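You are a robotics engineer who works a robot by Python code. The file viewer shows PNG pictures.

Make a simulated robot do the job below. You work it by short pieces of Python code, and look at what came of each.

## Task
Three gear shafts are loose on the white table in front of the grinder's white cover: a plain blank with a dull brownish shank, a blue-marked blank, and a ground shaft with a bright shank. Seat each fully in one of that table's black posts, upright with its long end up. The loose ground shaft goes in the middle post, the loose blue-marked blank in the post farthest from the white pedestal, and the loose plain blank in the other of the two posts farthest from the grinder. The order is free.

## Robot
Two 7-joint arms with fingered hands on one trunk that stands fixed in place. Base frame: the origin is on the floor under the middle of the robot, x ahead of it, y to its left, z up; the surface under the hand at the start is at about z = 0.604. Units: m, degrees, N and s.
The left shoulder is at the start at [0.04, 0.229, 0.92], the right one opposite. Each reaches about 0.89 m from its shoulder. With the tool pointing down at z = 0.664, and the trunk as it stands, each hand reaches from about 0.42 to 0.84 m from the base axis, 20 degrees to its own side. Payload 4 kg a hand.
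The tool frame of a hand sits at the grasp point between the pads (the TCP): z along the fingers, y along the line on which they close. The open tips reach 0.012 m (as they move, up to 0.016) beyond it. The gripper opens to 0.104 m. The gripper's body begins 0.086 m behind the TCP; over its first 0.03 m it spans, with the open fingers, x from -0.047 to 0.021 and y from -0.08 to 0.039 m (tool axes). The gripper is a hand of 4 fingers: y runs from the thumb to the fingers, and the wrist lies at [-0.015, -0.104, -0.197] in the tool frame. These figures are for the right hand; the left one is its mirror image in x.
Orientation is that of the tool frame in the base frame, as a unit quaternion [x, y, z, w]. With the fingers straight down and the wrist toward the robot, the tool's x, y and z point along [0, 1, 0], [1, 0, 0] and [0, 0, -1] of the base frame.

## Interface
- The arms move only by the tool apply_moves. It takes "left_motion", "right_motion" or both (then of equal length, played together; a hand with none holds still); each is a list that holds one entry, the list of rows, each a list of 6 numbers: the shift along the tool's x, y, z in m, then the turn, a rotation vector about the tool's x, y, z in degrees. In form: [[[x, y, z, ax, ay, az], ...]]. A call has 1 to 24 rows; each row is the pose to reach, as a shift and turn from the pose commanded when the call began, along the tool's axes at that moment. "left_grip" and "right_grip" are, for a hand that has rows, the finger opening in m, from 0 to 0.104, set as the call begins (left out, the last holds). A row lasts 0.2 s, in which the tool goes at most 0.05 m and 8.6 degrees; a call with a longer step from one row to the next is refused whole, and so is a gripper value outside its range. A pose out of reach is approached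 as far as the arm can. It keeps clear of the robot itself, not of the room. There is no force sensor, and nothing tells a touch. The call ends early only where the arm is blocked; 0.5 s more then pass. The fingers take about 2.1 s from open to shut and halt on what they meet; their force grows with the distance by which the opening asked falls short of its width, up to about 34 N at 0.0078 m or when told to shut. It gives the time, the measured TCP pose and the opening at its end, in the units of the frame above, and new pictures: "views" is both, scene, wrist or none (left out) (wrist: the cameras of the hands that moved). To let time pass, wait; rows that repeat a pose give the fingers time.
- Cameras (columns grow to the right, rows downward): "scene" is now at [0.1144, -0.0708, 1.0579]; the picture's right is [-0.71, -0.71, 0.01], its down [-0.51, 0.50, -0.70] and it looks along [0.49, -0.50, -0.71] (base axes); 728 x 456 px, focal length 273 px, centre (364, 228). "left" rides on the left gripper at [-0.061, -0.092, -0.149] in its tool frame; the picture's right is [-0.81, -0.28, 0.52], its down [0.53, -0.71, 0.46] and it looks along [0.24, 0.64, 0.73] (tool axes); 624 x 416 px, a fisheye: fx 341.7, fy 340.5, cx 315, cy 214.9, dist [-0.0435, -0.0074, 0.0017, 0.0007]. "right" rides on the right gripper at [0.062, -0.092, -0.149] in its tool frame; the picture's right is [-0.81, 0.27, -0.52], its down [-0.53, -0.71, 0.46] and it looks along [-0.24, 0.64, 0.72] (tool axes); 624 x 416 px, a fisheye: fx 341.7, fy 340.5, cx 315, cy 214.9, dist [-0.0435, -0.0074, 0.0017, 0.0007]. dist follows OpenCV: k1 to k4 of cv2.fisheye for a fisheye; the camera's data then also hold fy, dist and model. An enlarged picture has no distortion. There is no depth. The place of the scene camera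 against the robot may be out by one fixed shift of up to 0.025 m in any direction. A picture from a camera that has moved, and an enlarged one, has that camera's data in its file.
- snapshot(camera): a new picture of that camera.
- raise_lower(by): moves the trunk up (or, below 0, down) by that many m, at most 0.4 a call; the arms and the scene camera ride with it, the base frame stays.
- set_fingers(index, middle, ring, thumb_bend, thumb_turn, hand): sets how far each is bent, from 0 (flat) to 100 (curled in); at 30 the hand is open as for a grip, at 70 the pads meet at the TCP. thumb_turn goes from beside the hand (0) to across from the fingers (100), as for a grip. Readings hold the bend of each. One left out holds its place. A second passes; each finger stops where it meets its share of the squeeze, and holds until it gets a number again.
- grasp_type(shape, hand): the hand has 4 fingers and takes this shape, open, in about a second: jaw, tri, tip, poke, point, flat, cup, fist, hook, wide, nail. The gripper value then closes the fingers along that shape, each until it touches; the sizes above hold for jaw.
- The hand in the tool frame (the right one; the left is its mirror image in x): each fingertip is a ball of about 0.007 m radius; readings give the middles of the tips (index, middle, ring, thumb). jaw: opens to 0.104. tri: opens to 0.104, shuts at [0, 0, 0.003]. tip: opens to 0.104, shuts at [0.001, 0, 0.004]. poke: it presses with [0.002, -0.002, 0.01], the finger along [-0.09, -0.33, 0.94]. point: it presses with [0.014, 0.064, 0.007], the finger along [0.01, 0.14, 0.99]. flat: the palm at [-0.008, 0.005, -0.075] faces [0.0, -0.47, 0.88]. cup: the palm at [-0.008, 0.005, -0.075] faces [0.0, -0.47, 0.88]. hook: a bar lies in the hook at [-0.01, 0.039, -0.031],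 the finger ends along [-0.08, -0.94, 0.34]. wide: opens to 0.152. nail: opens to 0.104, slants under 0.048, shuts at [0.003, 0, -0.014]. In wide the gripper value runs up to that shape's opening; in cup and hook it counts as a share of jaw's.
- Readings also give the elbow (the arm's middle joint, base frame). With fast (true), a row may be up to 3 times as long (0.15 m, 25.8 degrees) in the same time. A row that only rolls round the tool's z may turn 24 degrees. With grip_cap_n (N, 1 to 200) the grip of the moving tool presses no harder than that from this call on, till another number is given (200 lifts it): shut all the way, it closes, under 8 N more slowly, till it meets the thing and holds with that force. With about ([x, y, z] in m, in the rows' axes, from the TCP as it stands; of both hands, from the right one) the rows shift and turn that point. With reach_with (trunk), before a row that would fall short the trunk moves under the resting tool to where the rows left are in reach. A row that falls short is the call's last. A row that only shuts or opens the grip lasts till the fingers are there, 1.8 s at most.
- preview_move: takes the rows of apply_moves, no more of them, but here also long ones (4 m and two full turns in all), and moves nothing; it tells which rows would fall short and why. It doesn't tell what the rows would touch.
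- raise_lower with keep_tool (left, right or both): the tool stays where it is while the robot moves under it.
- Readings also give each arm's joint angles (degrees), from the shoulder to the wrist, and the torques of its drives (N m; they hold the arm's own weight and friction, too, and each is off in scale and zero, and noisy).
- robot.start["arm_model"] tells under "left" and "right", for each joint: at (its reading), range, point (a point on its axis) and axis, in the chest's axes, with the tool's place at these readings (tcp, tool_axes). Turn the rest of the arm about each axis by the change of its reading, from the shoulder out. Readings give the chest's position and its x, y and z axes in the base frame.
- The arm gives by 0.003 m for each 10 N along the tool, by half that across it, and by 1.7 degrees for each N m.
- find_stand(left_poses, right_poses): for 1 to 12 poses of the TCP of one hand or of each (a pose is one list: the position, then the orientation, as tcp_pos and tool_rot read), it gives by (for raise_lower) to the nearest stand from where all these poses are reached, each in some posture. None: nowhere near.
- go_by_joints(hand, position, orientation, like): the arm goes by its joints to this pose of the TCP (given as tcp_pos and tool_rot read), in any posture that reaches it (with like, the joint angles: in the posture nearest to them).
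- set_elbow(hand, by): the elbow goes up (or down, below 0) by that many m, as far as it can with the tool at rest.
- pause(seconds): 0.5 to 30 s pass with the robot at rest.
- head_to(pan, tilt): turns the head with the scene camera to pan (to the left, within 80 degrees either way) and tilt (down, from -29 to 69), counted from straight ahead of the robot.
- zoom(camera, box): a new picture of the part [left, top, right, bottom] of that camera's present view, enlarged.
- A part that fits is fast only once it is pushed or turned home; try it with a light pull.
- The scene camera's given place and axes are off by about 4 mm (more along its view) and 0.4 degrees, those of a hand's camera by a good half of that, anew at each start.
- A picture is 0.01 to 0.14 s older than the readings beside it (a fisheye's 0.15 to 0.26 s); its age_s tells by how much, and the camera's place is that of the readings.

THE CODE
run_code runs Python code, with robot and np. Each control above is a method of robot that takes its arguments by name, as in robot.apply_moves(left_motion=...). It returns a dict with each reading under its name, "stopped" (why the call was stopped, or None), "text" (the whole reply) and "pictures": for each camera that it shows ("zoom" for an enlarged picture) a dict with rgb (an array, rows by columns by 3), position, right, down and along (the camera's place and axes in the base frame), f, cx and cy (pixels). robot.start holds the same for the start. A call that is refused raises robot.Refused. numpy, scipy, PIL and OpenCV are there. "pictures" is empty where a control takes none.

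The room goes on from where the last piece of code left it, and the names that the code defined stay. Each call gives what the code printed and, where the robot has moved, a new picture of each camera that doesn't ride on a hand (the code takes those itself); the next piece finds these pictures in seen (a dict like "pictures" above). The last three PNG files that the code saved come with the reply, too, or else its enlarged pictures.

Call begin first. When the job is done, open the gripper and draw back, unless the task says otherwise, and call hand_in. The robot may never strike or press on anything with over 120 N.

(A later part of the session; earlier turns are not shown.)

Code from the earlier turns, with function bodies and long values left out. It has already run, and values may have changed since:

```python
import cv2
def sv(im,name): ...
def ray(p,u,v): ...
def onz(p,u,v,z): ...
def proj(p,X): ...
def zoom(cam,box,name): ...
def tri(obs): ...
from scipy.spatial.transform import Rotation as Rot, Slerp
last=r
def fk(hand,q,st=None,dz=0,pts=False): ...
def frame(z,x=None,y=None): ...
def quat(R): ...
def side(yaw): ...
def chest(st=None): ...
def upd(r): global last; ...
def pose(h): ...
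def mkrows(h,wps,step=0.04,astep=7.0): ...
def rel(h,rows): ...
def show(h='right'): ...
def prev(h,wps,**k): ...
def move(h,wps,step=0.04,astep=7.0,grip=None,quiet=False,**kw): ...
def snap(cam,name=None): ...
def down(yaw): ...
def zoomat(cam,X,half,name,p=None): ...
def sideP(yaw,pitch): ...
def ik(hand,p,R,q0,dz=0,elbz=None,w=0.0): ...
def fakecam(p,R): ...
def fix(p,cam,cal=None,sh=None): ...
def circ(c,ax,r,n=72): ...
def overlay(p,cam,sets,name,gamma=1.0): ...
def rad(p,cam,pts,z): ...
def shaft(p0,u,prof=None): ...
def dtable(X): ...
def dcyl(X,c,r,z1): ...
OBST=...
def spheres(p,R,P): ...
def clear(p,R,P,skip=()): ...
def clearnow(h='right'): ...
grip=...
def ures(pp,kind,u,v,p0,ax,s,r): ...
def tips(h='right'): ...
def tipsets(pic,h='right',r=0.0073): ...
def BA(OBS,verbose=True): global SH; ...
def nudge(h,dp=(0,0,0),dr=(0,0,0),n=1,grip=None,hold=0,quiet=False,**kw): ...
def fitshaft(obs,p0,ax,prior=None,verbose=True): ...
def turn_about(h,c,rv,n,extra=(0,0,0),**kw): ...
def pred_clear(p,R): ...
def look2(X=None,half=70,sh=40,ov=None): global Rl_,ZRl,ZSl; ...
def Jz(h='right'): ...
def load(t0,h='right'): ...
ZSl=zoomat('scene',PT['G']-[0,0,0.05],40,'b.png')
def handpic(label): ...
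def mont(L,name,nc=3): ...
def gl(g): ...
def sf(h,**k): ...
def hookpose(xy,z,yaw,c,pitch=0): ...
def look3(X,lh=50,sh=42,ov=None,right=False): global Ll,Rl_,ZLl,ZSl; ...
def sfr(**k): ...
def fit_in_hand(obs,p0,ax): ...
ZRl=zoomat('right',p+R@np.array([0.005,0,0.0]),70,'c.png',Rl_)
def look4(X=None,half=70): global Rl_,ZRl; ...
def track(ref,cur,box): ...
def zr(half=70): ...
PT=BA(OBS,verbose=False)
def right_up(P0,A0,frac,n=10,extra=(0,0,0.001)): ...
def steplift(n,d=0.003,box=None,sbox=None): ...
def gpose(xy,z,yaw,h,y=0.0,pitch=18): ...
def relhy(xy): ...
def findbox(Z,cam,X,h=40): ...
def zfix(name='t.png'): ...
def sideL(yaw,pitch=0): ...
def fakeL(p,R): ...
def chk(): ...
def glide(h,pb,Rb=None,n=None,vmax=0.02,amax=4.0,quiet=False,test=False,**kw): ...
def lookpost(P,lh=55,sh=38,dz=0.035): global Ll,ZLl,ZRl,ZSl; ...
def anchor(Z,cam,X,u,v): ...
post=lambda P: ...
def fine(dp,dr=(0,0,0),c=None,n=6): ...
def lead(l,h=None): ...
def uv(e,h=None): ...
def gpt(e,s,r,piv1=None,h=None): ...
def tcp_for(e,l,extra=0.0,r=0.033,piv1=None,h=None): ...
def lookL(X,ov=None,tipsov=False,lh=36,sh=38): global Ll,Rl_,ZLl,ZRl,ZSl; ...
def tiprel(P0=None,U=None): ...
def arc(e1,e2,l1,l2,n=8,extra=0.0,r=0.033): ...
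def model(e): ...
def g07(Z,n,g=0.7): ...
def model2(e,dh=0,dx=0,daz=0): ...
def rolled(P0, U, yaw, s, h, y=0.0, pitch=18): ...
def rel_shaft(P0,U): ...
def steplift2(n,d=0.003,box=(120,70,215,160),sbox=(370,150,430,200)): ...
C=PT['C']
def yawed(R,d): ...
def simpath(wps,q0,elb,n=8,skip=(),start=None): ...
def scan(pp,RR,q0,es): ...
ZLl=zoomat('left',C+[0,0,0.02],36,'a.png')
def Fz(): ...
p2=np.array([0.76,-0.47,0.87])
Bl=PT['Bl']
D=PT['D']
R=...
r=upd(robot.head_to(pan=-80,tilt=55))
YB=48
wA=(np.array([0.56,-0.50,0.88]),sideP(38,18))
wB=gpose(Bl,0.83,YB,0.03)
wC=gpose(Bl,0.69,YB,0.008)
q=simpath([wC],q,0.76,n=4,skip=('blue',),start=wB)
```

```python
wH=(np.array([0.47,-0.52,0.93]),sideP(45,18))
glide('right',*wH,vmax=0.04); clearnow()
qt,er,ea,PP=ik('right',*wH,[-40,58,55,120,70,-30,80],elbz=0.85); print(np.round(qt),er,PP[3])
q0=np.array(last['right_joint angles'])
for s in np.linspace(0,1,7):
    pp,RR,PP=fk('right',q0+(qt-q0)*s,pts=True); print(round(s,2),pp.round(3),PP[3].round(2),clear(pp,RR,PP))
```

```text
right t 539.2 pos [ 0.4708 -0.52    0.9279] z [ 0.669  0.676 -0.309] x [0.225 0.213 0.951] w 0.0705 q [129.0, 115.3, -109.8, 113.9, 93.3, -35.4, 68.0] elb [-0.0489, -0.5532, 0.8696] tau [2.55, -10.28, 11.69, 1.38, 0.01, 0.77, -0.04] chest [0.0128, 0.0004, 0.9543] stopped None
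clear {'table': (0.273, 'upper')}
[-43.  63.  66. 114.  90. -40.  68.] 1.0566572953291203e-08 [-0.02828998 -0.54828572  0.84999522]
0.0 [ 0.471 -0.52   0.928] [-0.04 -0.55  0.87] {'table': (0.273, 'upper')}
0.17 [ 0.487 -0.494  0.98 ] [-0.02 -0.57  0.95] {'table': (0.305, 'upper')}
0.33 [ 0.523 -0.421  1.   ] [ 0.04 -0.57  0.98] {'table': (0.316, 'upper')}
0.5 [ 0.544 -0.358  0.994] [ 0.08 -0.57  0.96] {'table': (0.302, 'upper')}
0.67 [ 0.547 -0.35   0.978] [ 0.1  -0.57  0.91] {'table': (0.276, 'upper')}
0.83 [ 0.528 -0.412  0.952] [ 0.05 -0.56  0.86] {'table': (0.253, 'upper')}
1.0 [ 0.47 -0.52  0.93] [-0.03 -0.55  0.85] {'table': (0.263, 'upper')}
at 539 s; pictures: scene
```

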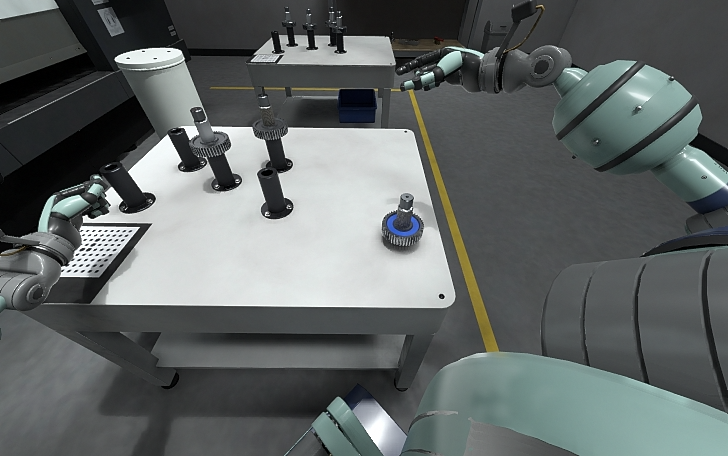

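```python
try:
    upd(robot.go_by_joints(hand='right',position=list(map(float,wH[0])),orientation=list(map(float,Rot.from_matrix(wH[1]).as_quat())),like=list(map(float,qt)))); show(); clearnow()
except robot.Refused as e: print('refused',e)
if last['right_joint angles'][1]<90 and last['right_joint angles'][0]<30:
    if last['right_elbow'][2]>0.82: upd(robot.set_elbow(hand='right',by=float(0.80-last['right_elbow'][2]))); show()
    glide('right',*wB,vmax=0.03); clearnow()
```

```text
right t 546.8 pos [ 0.4709 -0.5209  0.9309] z [ 0.675  0.67  -0.307] x [0.218 0.217 0.952] w 0.0705 q [-39.0, 62.2, 64.0, 114.4, 88.8, -41.5, 68.7] elb [-0.035, -0.5451, 0.8394] tau [3.5, 14.47, 10.4, 2.12, -0.01, 0.75, 0.0] chest [0.0129, 0.0003, 0.9544] stopped None
clear {'table': (0.258, 'upper')}
right t 547.7 pos [ 0.4711 -0.5211  0.9311] z [ 0.675  0.67  -0.307] x [0.218 0.217 0.952] w 0.0705 q [-24.8, 58.2, 57.5, 114.3, 84.3, -50.1, 67.9] elb [-0.0139, -0.5338, 0.8029] tau [3.76, 16.2, 10.06, 2.36, 0.11, 0.67, -0.02] chest [0.013, 0.0002, 0.9548] stopped None
right t 549.7 pos [ 0.3614 -0.4823  0.8289] z [ 0.637  0.704 -0.314] x [0.209 0.235 0.949] w 0.0705 q [-34.0, 32.7, 64.4, 126.7, 92.3, -54.5, 48.2] elb [-0.1019, -0.4393, 0.7212] tau [-1.78, 11.99, 7.53, 4.35, 0.36, 0.61, 0.01] chest [0.0128, 0.0003, 0.9549] stopped None
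clear {'table': (0.173, 'upper')}
at 550 s; pictures: scene
```

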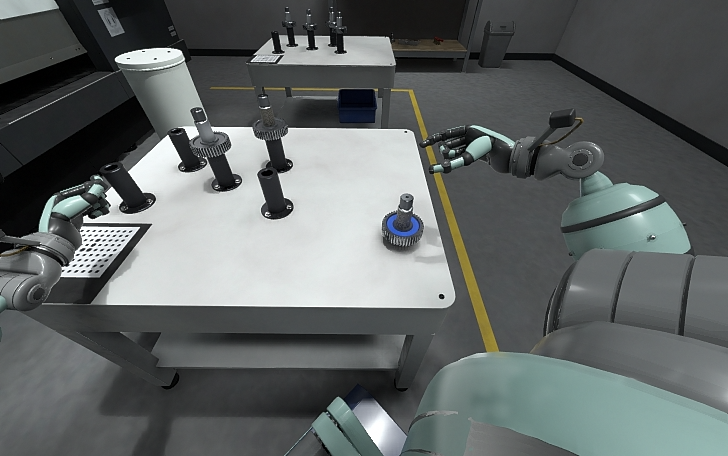

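```python
upd(robot.set_elbow(hand='right',by=0.06))
p,R=gpose(Bl,0.76,YB,0.05); print(pred_clear(p,R)); glide('right',p,R,vmax=0.02); clearnow()
p,R=gpose(Bl,0.705,YB,0.036); print(pred_clear(p,R)); glide('right',p,R,vmax=0.012); clearnow()
B0=np.array([Bl[0],Bl[1],0.6028]); UZ=np.array([0,0,1.])
def look2(X,P0=None,U=None,sh=50,rh=110):
    global ZSl,ZRl
    upd(robot.pause(seconds=0.5)); ZSl=zoomat('scene',X,sh,'b.png'); ZRl=zoomat('right',X,rh,'c.png')
    ov=[] if P0 is None else shaft(P0,U)
    overlay(ZSl,'scene',ov,'b.png',0.8); overlay(ZRl,'right',ov,'c.png',0.8)
look2(B0+[0,0,0.075],B0,UZ); rel_shaft(B0,UZ)
```

```text
{'table': (0.14, 'hand')}
right t 552.3 pos [ 0.353  -0.5016  0.7595] z [ 0.637  0.707 -0.309] x [0.207 0.23  0.951] w 0.0705 q [-43.4, 31.9, 58.1, 119.2, 104.0, -43.2, 30.3] elb [-0.1422, -0.4359, 0.7414] tau [-3.01, 10.0, 9.4, 5.24, 0.42, 0.48, -0.01] chest [0.0123, -0.0006, 0.9552] stopped None
clear {'table': (0.14, 'hand')}
{'table': (0.084, 'hand'), 'blue': (0.067, 'hand')}
right t 554.4 pos [ 0.36   -0.4878  0.7075] z [ 0.637  0.707 -0.309] x [0.207 0.23  0.951] w 0.0705 q [-39.9, 28.0, 50.4, 116.1, 102.7, -41.3, 22.7] elb [-0.1305, -0.4128, 0.717] tau [-2.7, 10.05, 8.84, 6.15, 0.52, 0.37, -0.13] chest [0.0123, -0.0006, 0.9552] stopped None
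clear {'table': (0.086, 'hand'), 'blue': (0.068, 'hand')}
s 0.1048 h 0.0355 y 0.0017 axis in tool [ 0.951  0.    -0.309]
at 555 s; pictures: scene, b.png, c.png
```

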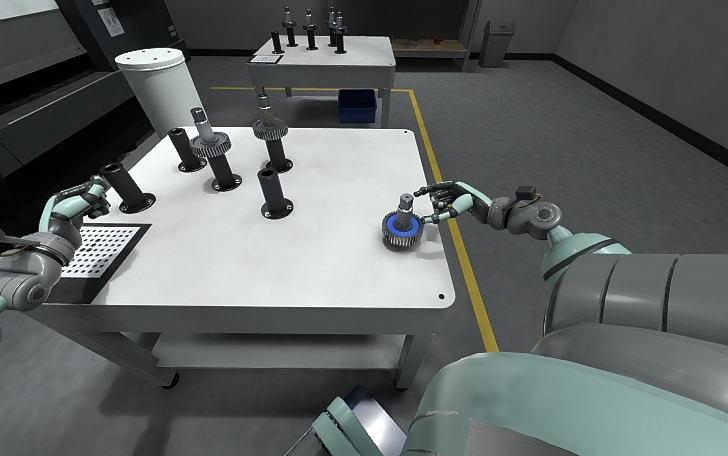

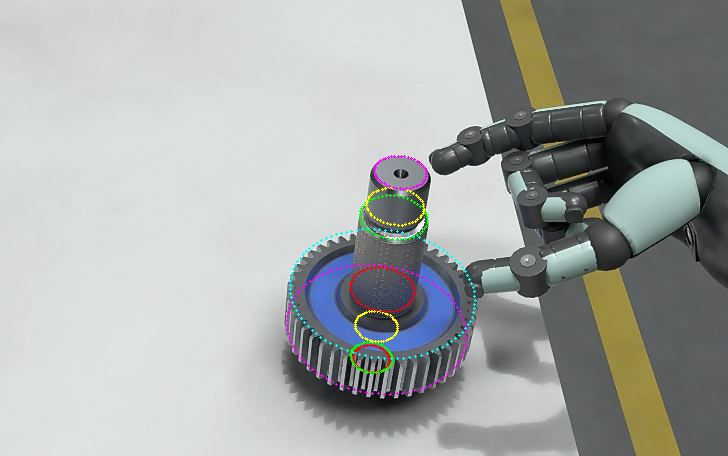

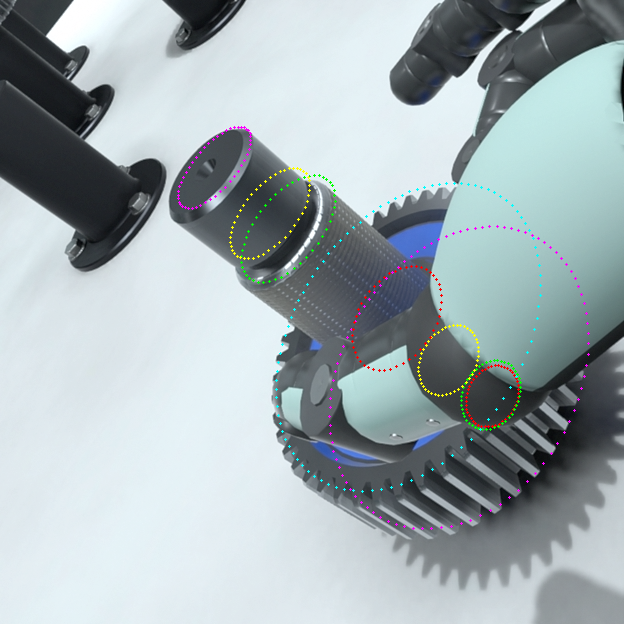

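```python
p,R=gpose(Bl,0.690,YB,0.008); glide('right',p,R,vmax=0.008); clearnow()
upd(robot.pause(seconds=0.5)); s_,h_,y_,hv,yv=rel_shaft(B0,UZ)
dp=UZ*(0.0805-s_)+hv*(h_+0.007)+yv*(y_-0.0005)
nudge('right',dp,n=7,hold=1); grip('right',0.047,2); clearnow()
look2(B0+[0,0,0.075],B0,UZ); rel_shaft(B0,UZ); TAU0=np.array(last['right_joint torques'])
```

```text
right t 556.4 pos [ 0.3798 -0.4685  0.6883] z [ 0.637  0.707 -0.309] x [0.207 0.23  0.951] w 0.0705 q [-37.7, 28.1, 45.0, 116.2, 98.5, -37.7, 24.0] elb [-0.1236, -0.4102, 0.714] tau [-1.27, 11.01, 7.89, 5.9, 0.37, 0.48, 0.0] chest [0.0123, -0.0005, 0.9552] stopped None
clear {'table': (0.064, 'hand'), 'blue': (0.035, 'hand')}
s 0.0850 h 0.0080 y -0.0003 axis in tool [ 0.951  0.    -0.309]
right t 558.5 pos [ 0.3897 -0.4567  0.6838] z [ 0.637  0.707 -0.309] x [0.207 0.23  0.951] w 0.0705 q [-37.4, 28.7, 42.0, 116.8, 96.3, -34.9, 25.5] elb [-0.1214, -0.4137, 0.7119] tau [-1.85, 9.7, 8.39, 6.61, 0.29, 0.49, -0.07] chest [0.0122, 0.0003, 0.9557] stopped None
w 0.0465 [52.0, 93.0, 95.0, 53.0, 100.0] [[0.0005, 0.0296, 0.0042], [-0.0088, -0.0041, -0.0473], [-0.024, -0.0072, -0.0554], [0.0001, -0.0311, 0.0034]] None
clear {'table': (0.059, 'hand'), 'blue': (0.021, 'hand')}
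s 0.0806 h -0.0074 y -0.0014 axis in tool [ 0.951  0.    -0.309]
at 561 s; pictures: scene, b.png, c.png
```

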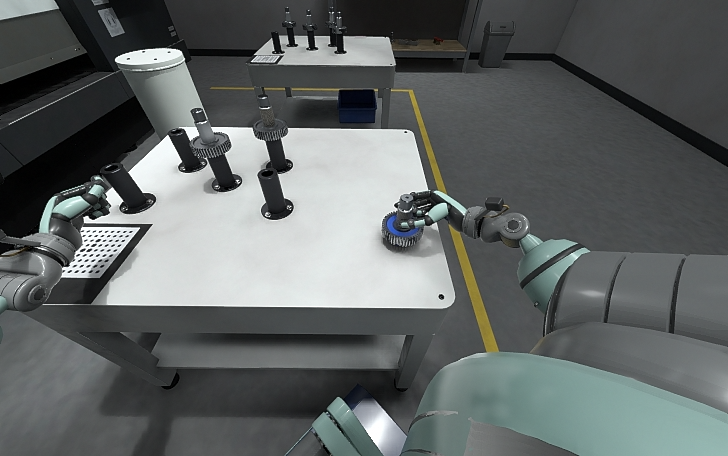

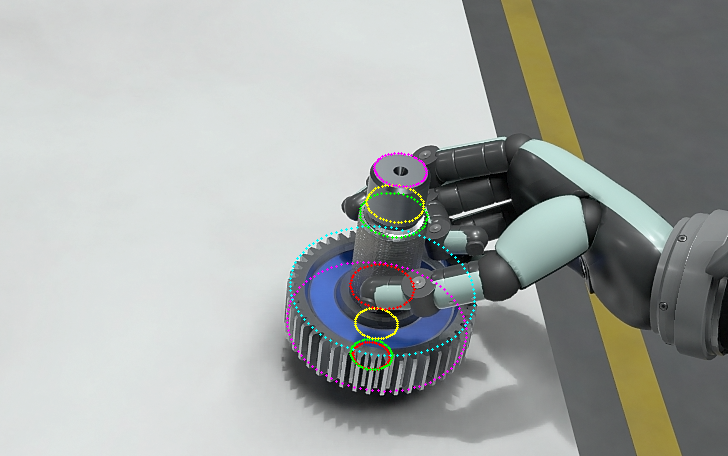

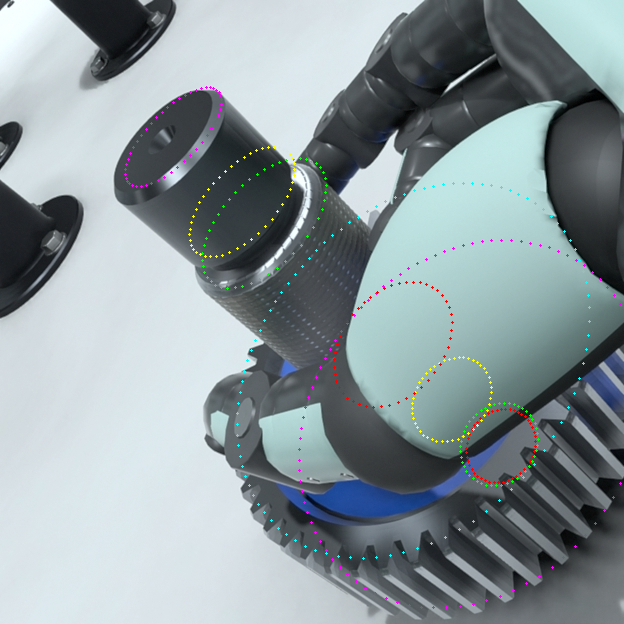

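```python
nudge('right',hv*0.003,n=3,hold=1,quiet=True)
upd(robot.pause(seconds=0.5)); TAU0=np.array(last['right_joint torques']); rel_shaft(B0,UZ)
grip('right',0.0,3)
look2(B0+[0,0,0.075],B0,UZ); load(TAU0)
ZRa=zfix('a.png')
```

```text
s 0.0802 h -0.0089 y 0.0006 axis in tool [ 0.951  0.    -0.309]
w 0.0176 [71.0, 100.0, 100.0, 60.0, 100.0] [[0.0028, 0.0083, 0.0026], [-0.0086, 0.0003, -0.0584], [-0.025, -0.007, -0.0627], [0.0007, -0.0156, 0.0005]] None
dtau [1.61 0.23 3.44 1.37 0.53 0.53 0.16] Jz [0.338 0.178 0.283 0.343 0.132 0.12  0.036] Fz 5.8
at 565 s; pictures: scene, b.png, c.png, a.png
```

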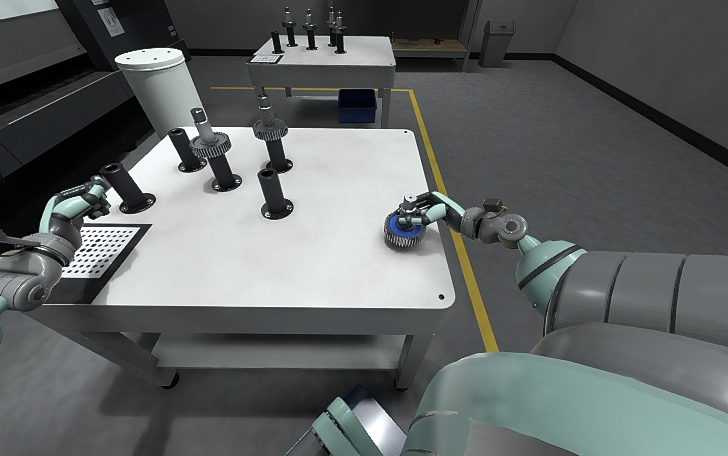

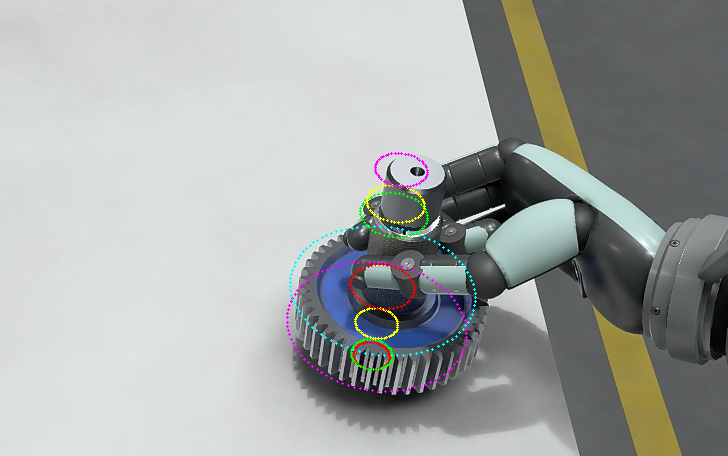

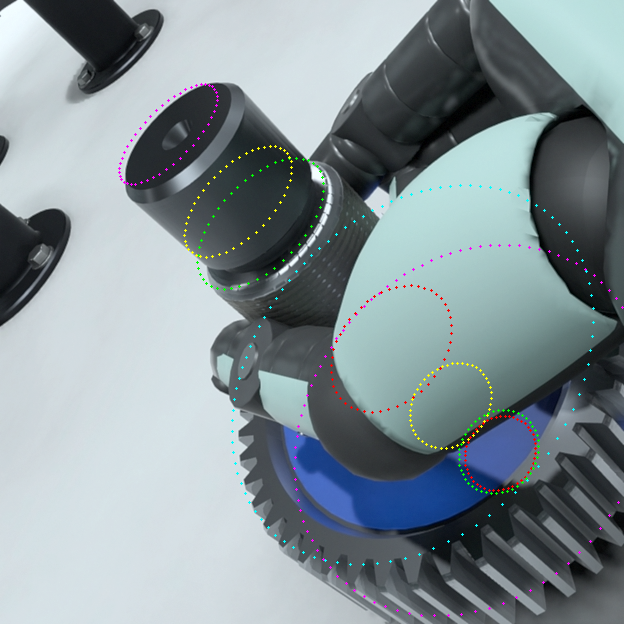

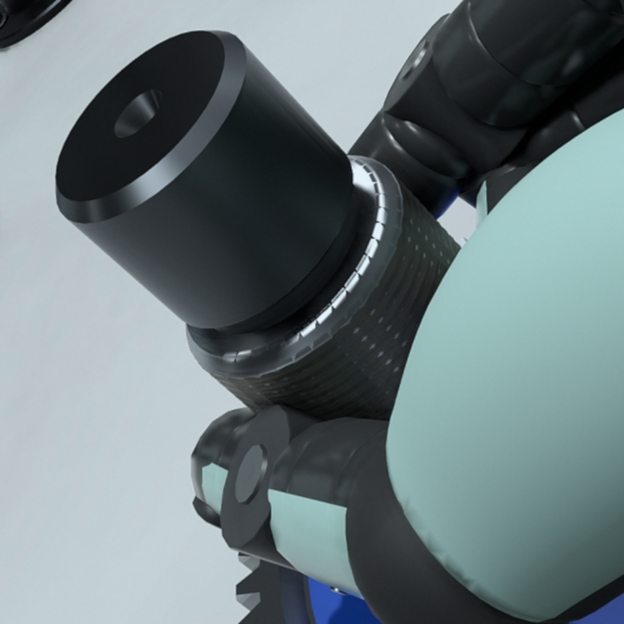

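```python
Gxy=np.array([Bl[0],Bl[1],0.0]); ZSa=zoomat('scene',Gxy+[0,0,0.685],42,'b.png')
def track2(ref,cur,box,m=40):
    x0,y0,x1,y1=box; a=cv2.cvtColor(ref['rgb'],cv2.COLOR_RGB2GRAY)[y0:y1,x0:x1]; X0,Y0=max(0,x0-m),max(0,y0-m)
    b=cv2.cvtColor(cur['rgb'],cv2.COLOR_RGB2GRAY)[Y0:y1+m,X0:x1+m]
    r=cv2.matchTemplate(b,a,cv2.TM_CCOEFF_NORMED); _,mx,_,loc=cv2.minMaxLoc(r); return loc[0]+X0-x0,loc[1]+Y0-y0,round(mx,2)
DB=(95,70,190,165)
for i in range(4):
    nudge('right',(0,0,0.003),n=2,hold=1,quiet=True); upd(robot.pause(seconds=0.5)); f=Fz()
    Z=zfix('c.png'); t=track2(ZRa,Z,DB); print(last['right_tcp_pos'],round(f,1),last['right_bend'],last['right_gripper_width'],t)
    if abs(t[0])+abs(t[1])>45: break
upd(robot.pause(seconds=3.0)); Z=zfix('c.png'); print(track2(ZRa,Z,DB),round(Fz(),1),last['right_gripper_width'])
S=zoomat('scene',Gxy+[0,0,0.685],42,'a.png')
```

```text
[0.3921, -0.4545, 0.6825] 18.7 [71.0, 100.0, 100.0, 62.0, 100.0] 0.0159 (1, 10, 0.99)
[0.393, -0.4552, 0.6868] 18.5 [71.0, 100.0, 100.0, 62.0, 100.0] 0.0164 (2, 7, 0.96)
[0.3921, -0.4551, 0.6931] 18.4 [71.0, 100.0, 100.0, 62.0, 100.0] 0.0163 (2, 7, 0.95)
[0.3922, -0.4552, 0.6948] 18.7 [71.0, 100.0, 100.0, 62.0, 100.0] 0.0161 (8, 3, 0.97)
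(13, -5, 0.97) 18.4 0.015
at 574 s; pictures: scene, b.png, c.png, a.png
```

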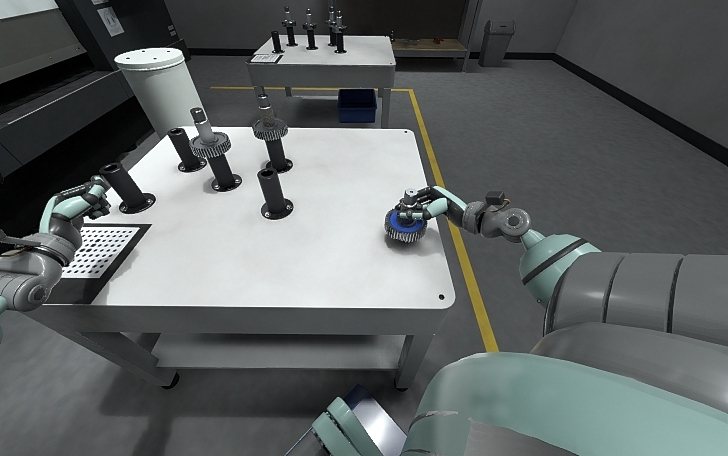

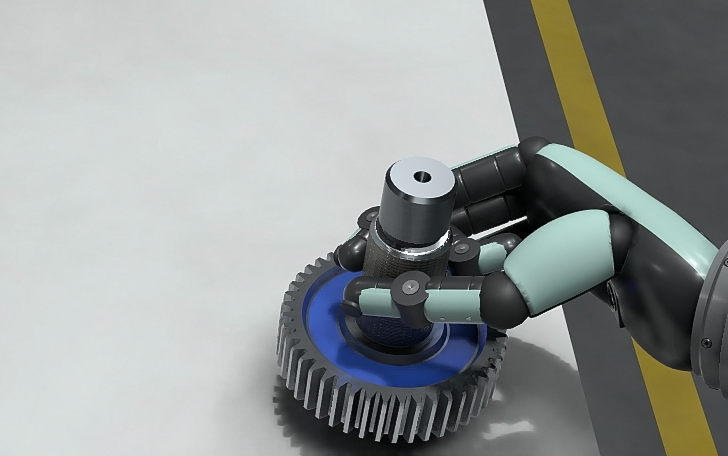

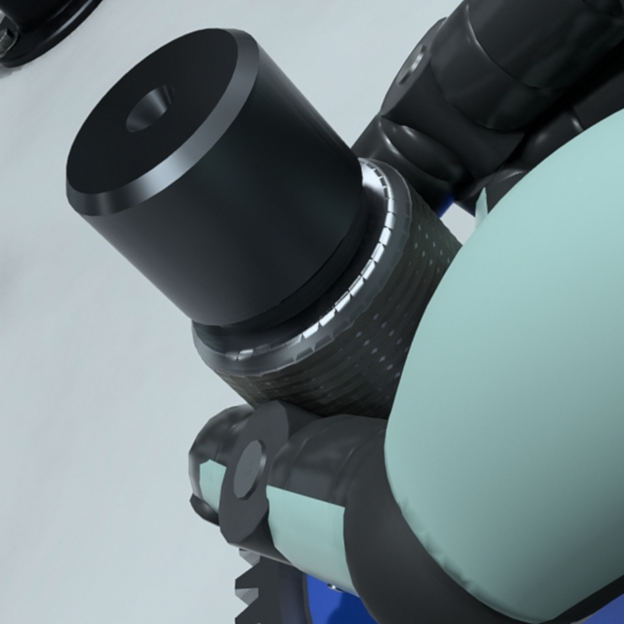

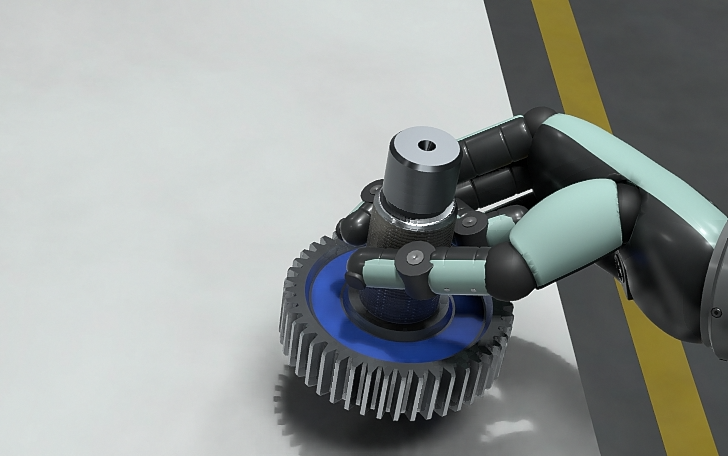

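```python
ZRa=zfix('t.png')
for pl,yw in (((0.68,-0.08,0.77),-108),((0.66,-0.09,0.77),-112),((0.72,-0.09,0.77),-115)):
    F=fakeL(np.array(pl),sideL(yw,0)); print(pl,yw,np.array(F['position']).round(3),proj(F,np.array([D,D+[0,0,0.13],D-[0,0,0.06]])).round())
pl,Rl=np.array([0.70,-0.09,0.77]),sideL(-112,0)
prev('left',[(pl,Rl)])
move('left',[(pl,Rl)],step=0.015,astep=4)
upd(robot.pause(seconds=2.0)); Z=zfix('c.png'); print(track2(ZRa,Z,(105,65,200,160)),round(Fz(),1),last['right_gripper_width']); show()
snap('left','a.png')
```

```text
(0.68, -0.08, 0.77) -108 [0.639 0.091 0.832] [[356. 305.]
 [450. 250.]
 [316. 327.]]
(0.66, -0.09, 0.77) -112 [0.631 0.083 0.832] [[340. 280.]
 [434. 223.]
 [300. 303.]]
(0.72, -0.09, 0.77) -115 [0.7   0.084 0.832] [[359. 316.]
 [456. 259.]
 [318. 337.]]
preview: left hand would fall short: row 5 (row 5: the arm is stretched; short by 0.012 m and 5.0 degrees; the last pose is in reach with the trunk moved by -0.05 m; with reach_with the robot looks for a place from which the rows are in reach)
left fingertips at the last pose, as now bent (base frame): [[0.718, -0.035, 0.775], [0.716, -0.034, 0.76], [0.715, -0.027, 0.744], [0.726, -0.078, 0.789]]
SHORT None 0.015 4.3
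time_s: 575.6
left_tcp_pos: [0.7133, -0.0831, 0.7706]
left_tool_rot: [-0.571, -0.415, 0.571, -0.419]
left_gripper_width: 0.0
left_shape: fist
left_bend: [100.0, 100.0, 100.0, 86.0, 85.0]
left_fingertips: [[-0.0056, -0.0057, -0.0567], [0.0088, -0.0066, -0.0577], [0.0253, -0.0101, -0.0631], [-0.0203, 0.0185, -0.0203]]
left_joint angles: [79.1, 1.6, -123.4, 24.1, 45.9, 54.8, 149.7]
left_joint torques
left t 575.6 pos [ 0.7133 -0.0831  0.7706] z [-0.304 -0.953  0.003] x [ 0.003 -0.005 -1.   ] w 0.0 q [79.1, 1.6, -123.4, 24.1, 45.9, 54.8, 149.7] elb [0.3749, 0.2101, 0.8737] tau [26.78, -0.61, 1.39, -2.13, 0.1, 0.29, -0.22] chest [0.0149, -0.0006, 0.956] stopped None
(-1, 1, 0.98) 19.0 0.0149
right t 577.6 pos [ 0.3923 -0.4552  0.6949] z [ 0.636  0.707 -0.309] x [0.211 0.226 0.951] w 0.0149 q [-38.1, 29.9, 42.6, 118.6, 94.2, -34.4, 29.5] elb [-0.1207, -0.4163, 0.718] tau [4.89, 13.61, 14.73, 12.25, 2.1, 1.87, 0.47] chest [0.0149, -0.0007, 0.956] stopped None
at 578 s; pictures: scene, t.png, c.png, a.png
```

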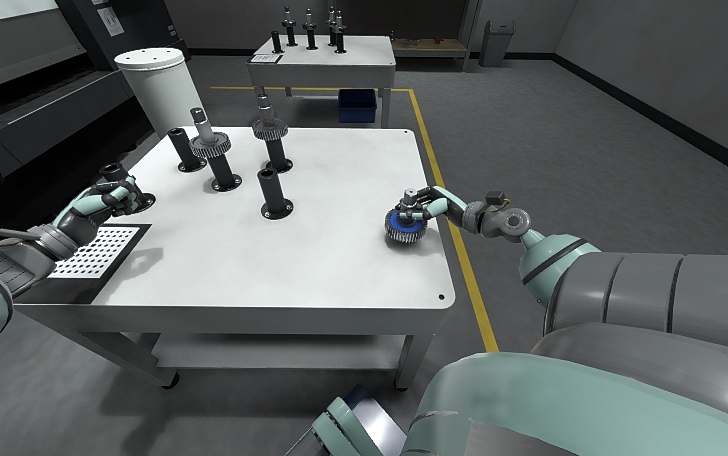

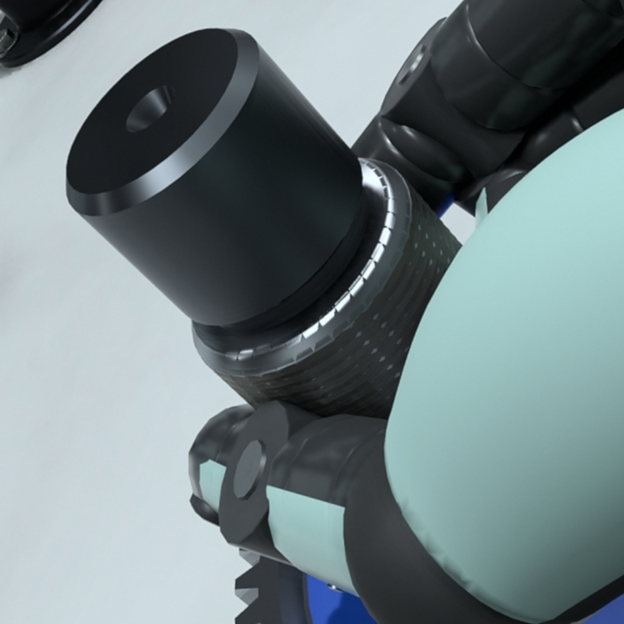

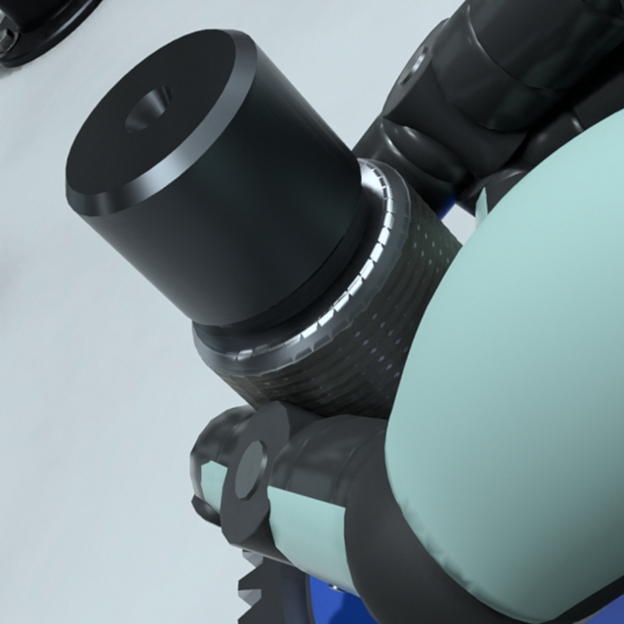

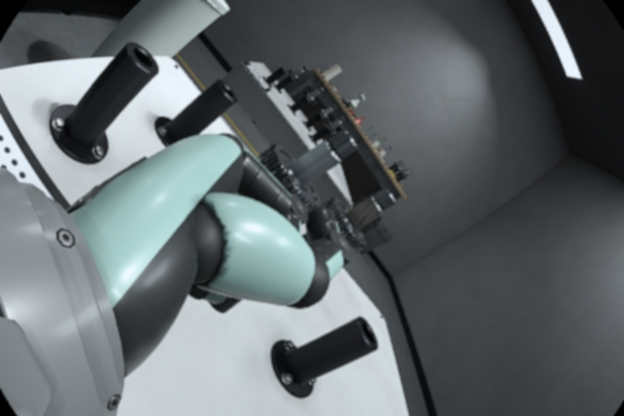

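```python
pl,Rl=pose('left'); move('left',[(pl+[-0.025,0,0],Rl)],step=0.01,quiet=True)
OBST.pop('blue')
p,R=pose('right')
w1=p+np.array([0.02,0.01,0.10]); glide('right',w1,R,vmax=0.012); clearnow()
upd(robot.set_elbow(hand='right',by=float(0.80-last['right_elbow'][2]))); show(); clearnow()
upd(robot.pause(seconds=0.5)); Z=zfix('c.png'); print(track2(ZRa,Z,(105,65,200,160)),last['right_gripper_width'])
YD=45
pD,RD=gpose(D,0.825,YD,-0.014)
prev('right',[(pD,RD),(pD-[0,0,0.058],RD)],step=0.025)
simpath([(pD,RD)],last['right_joint angles'],0.82,n=8,skip=('D',))
```

```text
right t 581.7 pos [ 0.4123 -0.4436  0.7947] z [ 0.637  0.707 -0.309] x [0.212 0.224 0.951] w 0.0149 q [-38.5, 38.9, 50.3, 128.1, 82.0, -37.8, 56.3] elb [-0.1036, -0.4648, 0.7482] tau [6.47, 13.82, 15.98, 9.05, 1.32, 2.76, 0.41] chest [0.015, -0.0007, 0.9564] stopped None
clear {'table': (0.171, 'hand')}
right t 582.5 pos [ 0.4119 -0.4439  0.7953] z [ 0.633  0.709 -0.31 ] x [0.212 0.227 0.951] w 0.0149 q [-48.0, 44.7, 51.5, 128.3, 83.8, -28.2, 58.8] elb [-0.1178, -0.4857, 0.7892] tau [6.03, 11.53, 17.96, 8.33, 0.97, 2.81, 0.55] chest [0.015, -0.0007, 0.9555] stopped None
clear {'table': (0.171, 'hand')}
(-21, 21, 0.8) 0.0149
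preview: every row is in reach
right fingertips at the last pose, as now bent (base frame): [[0.698, -0.298, 0.769], [0.649, -0.338, 0.778], [0.639, -0.342, 0.764], [0.681, -0.283, 0.769]]
0 [ 0.482 -0.407  0.803] [-42.  59.  39. 128.  50. -23.  97.] 0.0 0.0 elb [-0.04 -0.54  0.82] {'table': (0.179, 'hand')}
0 [ 0.552 -0.37   0.81 ] [-14.  67.  12. 123.  31. -29. 117.] 0.0 0.0 elb [ 0.05 -0.55  0.82] {'table': (0.173, 'fore')}
0 [ 0.623 -0.333  0.818] [ 20.  66. -21. 115.  24. -34. 125.] 0.0 0.0 elb [ 0.13 -0.54  0.82] {'table': (0.175, 'fore')}
0 [ 0.693 -0.296  0.825] [ 43.  57. -41. 104.  21. -37. 127.] 0.0 0.0 elb [ 0.21 -0.51  0.82] {'table': (0.149, 'upper')}
at 583 s; pictures: scene, c.png
```

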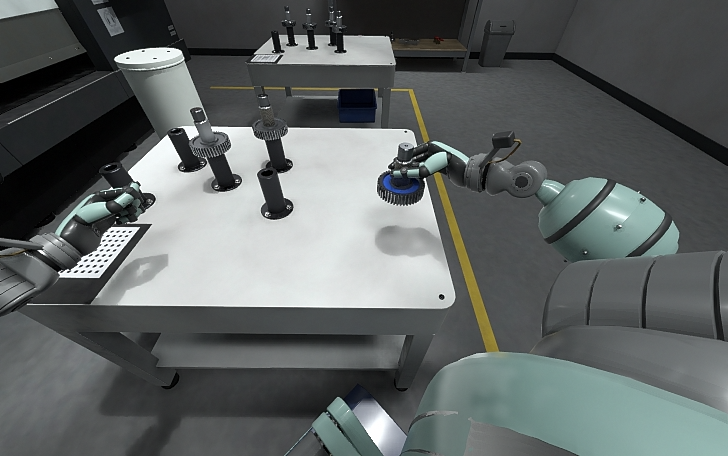

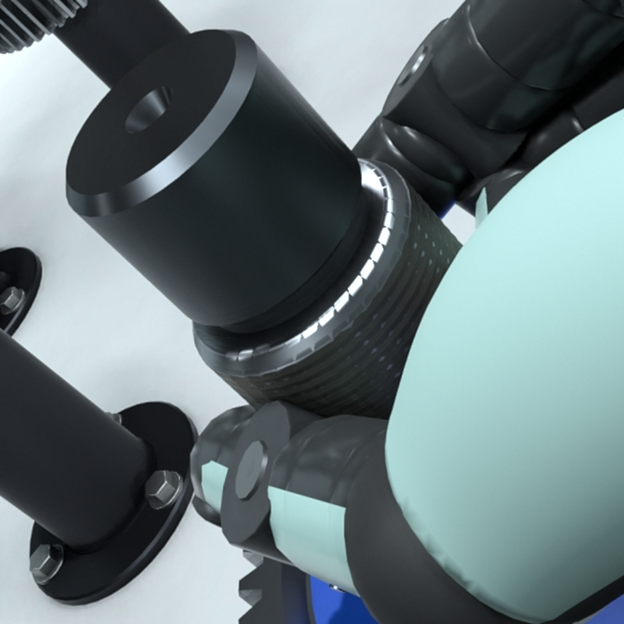

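```python
DB=(120,80,180,140)
p,R=pose('right')
for s in (0.33,0.66,1.0):
    w=p+(pD-p)*s; w[2]=0.825 if s>0.5 else 0.815
    if not glide('right',w,sideP(YB+(YD-YB)*s,18),vmax=0.014): break
    clearnow()
    if last['right_elbow'][2]<0.78:
        upd(robot.set_elbow(hand='right',by=float(0.82-last['right_elbow'][2]))); show(); clearnow()
    upd(robot.pause(seconds=0.5)); Z=zfix('c.png'); t=track2(ZRa,Z,DB); print(t,last['right_gripper_width'])
    if abs(t[0])+abs(t[1])>40: break
upd(robot.head_to(pan=-22,tilt=30))
lookpost(D,lh=52,sh=46,dz=0.04); g07(ZLl,'a.png'); g07(ZSl,'b.png')
```

```text
right t 586.4 pos [ 0.503  -0.395   0.8154] z [ 0.643  0.699 -0.315] x [0.212 0.232 0.949] w 0.0149 q [-24.1, 53.8, 30.8, 127.0, 53.2, -34.4, 88.8] elb [-0.0148, -0.5152, 0.7716] tau [12.62, 15.18, 18.44, 8.46, -0.06, 2.85, 0.52] chest [0.0153, -0.0005, 0.9555] stopped None
clear {'table': (0.164, 'fore')}
right t 587.6 pos [ 0.5027 -0.3958  0.8153] z [ 0.642  0.7   -0.312] x [0.211 0.23  0.95 ] w 0.015 q [-32.8, 61.0, 33.1, 127.0, 47.3, -27.2, 100.1] elb [-0.0213, -0.537, 0.8146] tau [12.6, 15.26, 20.01, 7.55, -0.34, 2.85, 0.44] chest [0.0134, -0.0014, 0.9563] stopped None
clear {'table': (0.182, 'fore')}
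(-2, 7, 0.97) 0.015
right t 591.3 pos [ 0.5995 -0.3455  0.825 ] z [ 0.663  0.682 -0.308] x [0.212 0.223 0.951] w 0.015 q [8.5, 59.7, -3.2, 118.5, 32.4, -37.7, 110.8] elb [0.095, -0.5258, 0.7868] tau [20.27, 15.02, 20.1, 8.26, -0.9, 2.47, 0.49] chest [0.0137, -0.0013, 0.9562] stopped None
clear {'table': (0.155, 'upper')}
(-1, 5, 0.96) 0.015
right t 594.5 pos [ 0.6934 -0.2959  0.8249] z [ 0.669  0.673 -0.314] x [0.224 0.22  0.949] w 0.0153 q [31.9, 44.8, -19.3, 104.1, 27.3, -44.1, 104.5] elb [0.1971, -0.4646, 0.7594] tau [27.85, 9.85, 18.24, 10.73, -0.86, 2.67, 0.48] chest [0.0146, -0.0003, 0.9556] stopped None
clear {'table': (0.077, 'upper')}
right t 595.7 pos [ 0.6934 -0.2961  0.8251] z [ 0.669  0.673 -0.314] x [0.224 0.22  0.949] w 0.0153 q [41.5, 56.0, -37.7, 104.1, 22.8, -38.3, 123.5] elb [0.1965, -0.5076, 0.8143] tau [27.98, 9.71, 22.5, 7.49, -1.29, 2.16, 0.47] chest [0.015, 0.0002, 0.9558] stopped None
clear {'table': (0.141, 'upper')}
(-2, 9, 0.96) 0.0153
at 598 s; pictures: scene, c.png, a.png, b.png
```

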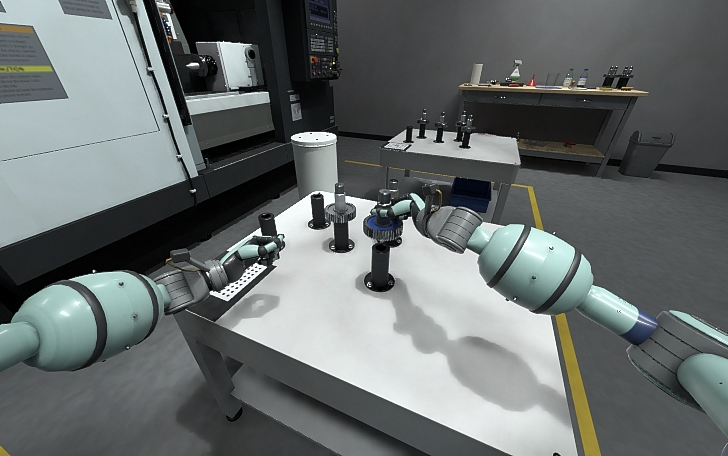

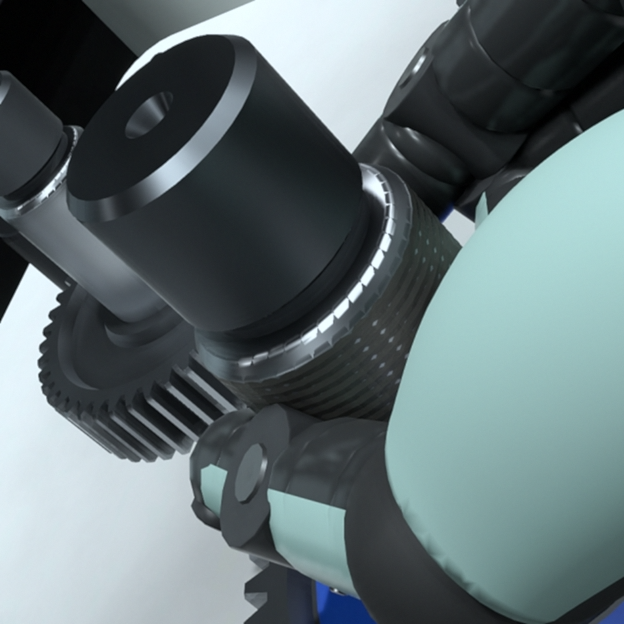

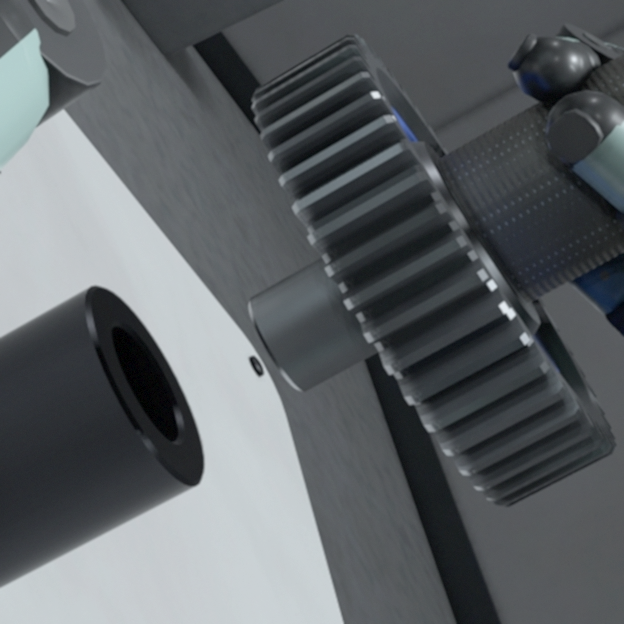

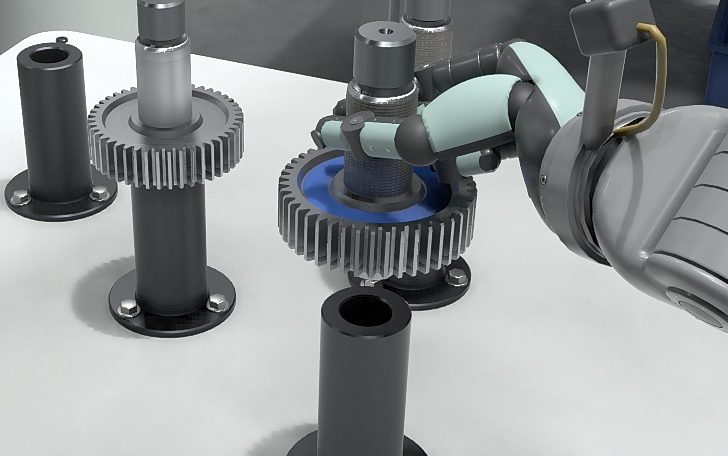

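```python
AL=anchor(ZLl,'left',D,145,385); AS=anchor(ZSl,'scene',D,366,310.5)
p,R=pose('right'); hv=R[:,2]*[1,1,0]; hv/=np.linalg.norm(hv)
obs=[(AL,'raw','sil',251,298,0.002,0.011),(AL,'raw','sil',303,391,0.002,0.011),(AL,'raw','sil',318,260,0.02,0.011),(AL,'raw','sil',372,356,0.02,0.011),
(AL,'raw','circ',254,92,0.025,0.0465),(AL,'raw','circ',503,505,0.025,0.0465),(AL,'raw','circ',357,35,0.051,0.0465),(AL,'raw','circ',614,447,0.051,0.0465),(AL,'raw','circ',350,315,0.025,0.0465),
(AL,'raw','sil',460,146,0.06,0.0165),(AL,'raw','sil',545,296,0.06,0.0165),
(AS,'raw','pt',386,31,0.127,0),(AS,'raw','circ',279,185,0.051,0.0465),(AS,'raw','circ',477,191,0.051,0.0465),(AS,'raw','circ',375,278,0.025,0.0465),(AS,'raw','circ',375,230,0.051,0.0465),(AS,'raw','circ',279,228,0.025,0.0465),(AS,'raw','circ',473,235,0.025,0.0465),(ZRl,'right','pt',149,115,0.127,0)]
Pf,Uf=fitshaft(obs,p-0.016*hv-[0,0,0.080],[0,0,1]); print('foot-post',(Pf-D).round(4)); rel_shaft(Pf,Uf)
Pf,Uf=fitshaft(obs[:-1],Pf,Uf); print('foot-post',(Pf-D).round(4))
overlay(AL,'raw',shaft(Pf,Uf)+post(D),'a.png',0.7); overlay(AS,'raw',shaft(Pf,Uf)+post(D),'b.png',0.7)
```

```text
anchor left 0.37
anchor scene 0.09
p0 [ 0.6773 -0.3052  0.7461] axis [ 0.016 -0.013  1.   ] tilt 1.2 res [-0.2 -0.4 -0.1  0.  -1.2 -0.7 -0.6 -0.6  0.2  0.4  0.1 -0.1  0.2 -0.4
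 -1.3 -1.5 -0.7 -1.  -0.6 -1.7 -0.9  0.2 -2. ]
foot-post [-0.0055  0.0005  0.0294]
s 0.0792 h -0.0177 y -0.0032 axis in tool [ 0.95   0.017 -0.313]
p0 [ 0.6774 -0.3052  0.7459] axis [ 0.013 -0.012  1.   ] tilt 1.0 res [-0.2 -0.3 -0.1  0.  -1.2 -0.8 -0.6 -0.3  0.5  0.5  0.  -0.2  0.2 -0.7
 -1.3 -1.5 -0.4 -0.6 -0.6 -1.7]
foot-post [-0.0054  0.0005  0.0293]
at 598 s; pictures: a.png, b.png
```

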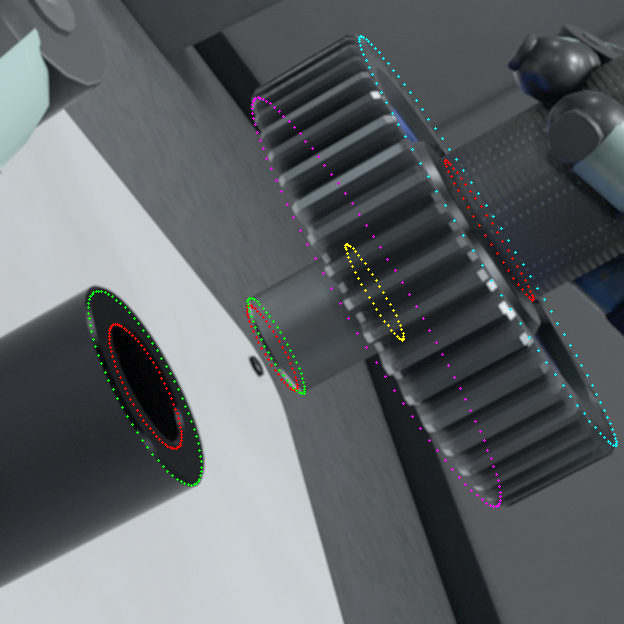

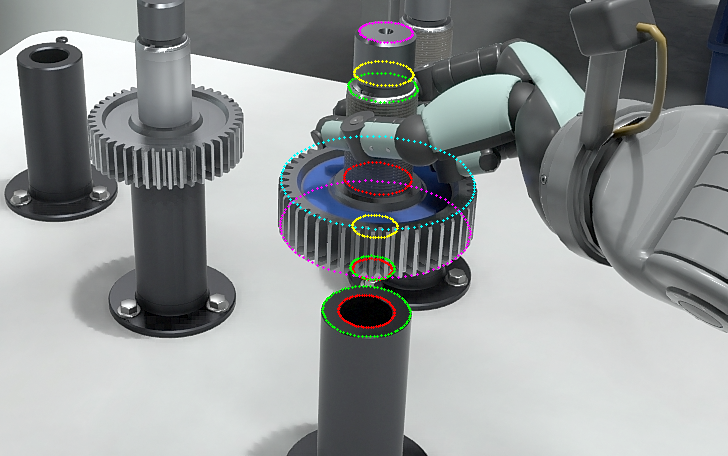

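```python
dr=np.degrees(np.cross(Uf,[0,0,1])); dp=np.array([D[0]-Pf[0],D[1]-Pf[1],-0.018])
fine(dp,dr,c=Pf,n=10); clearnow()
Pe=Pf+dp
lookpost(D,lh=46,sh=42,dz=0.04); g07(ZLl,'a.png'); g07(ZSl,'b.png')
```

```text
right t 600.3 pos [ 0.6972 -0.2957  0.8087] z [ 0.67   0.674 -0.311] x [0.213 0.226 0.95 ] w 0.0154 q [39.6, 54.4, -37.3, 102.2, 20.1, -36.1, 123.5] elb [0.1947, -0.4981, 0.8052] tau [26.75, 9.63, 22.01, 8.19, -1.38, 2.19, 0.45] chest [0.0144, -0.0011, 0.9553] stopped None
clear {'table': (0.129, 'upper')}
at 601 s; pictures: scene, c.png, a.png, b.png
```

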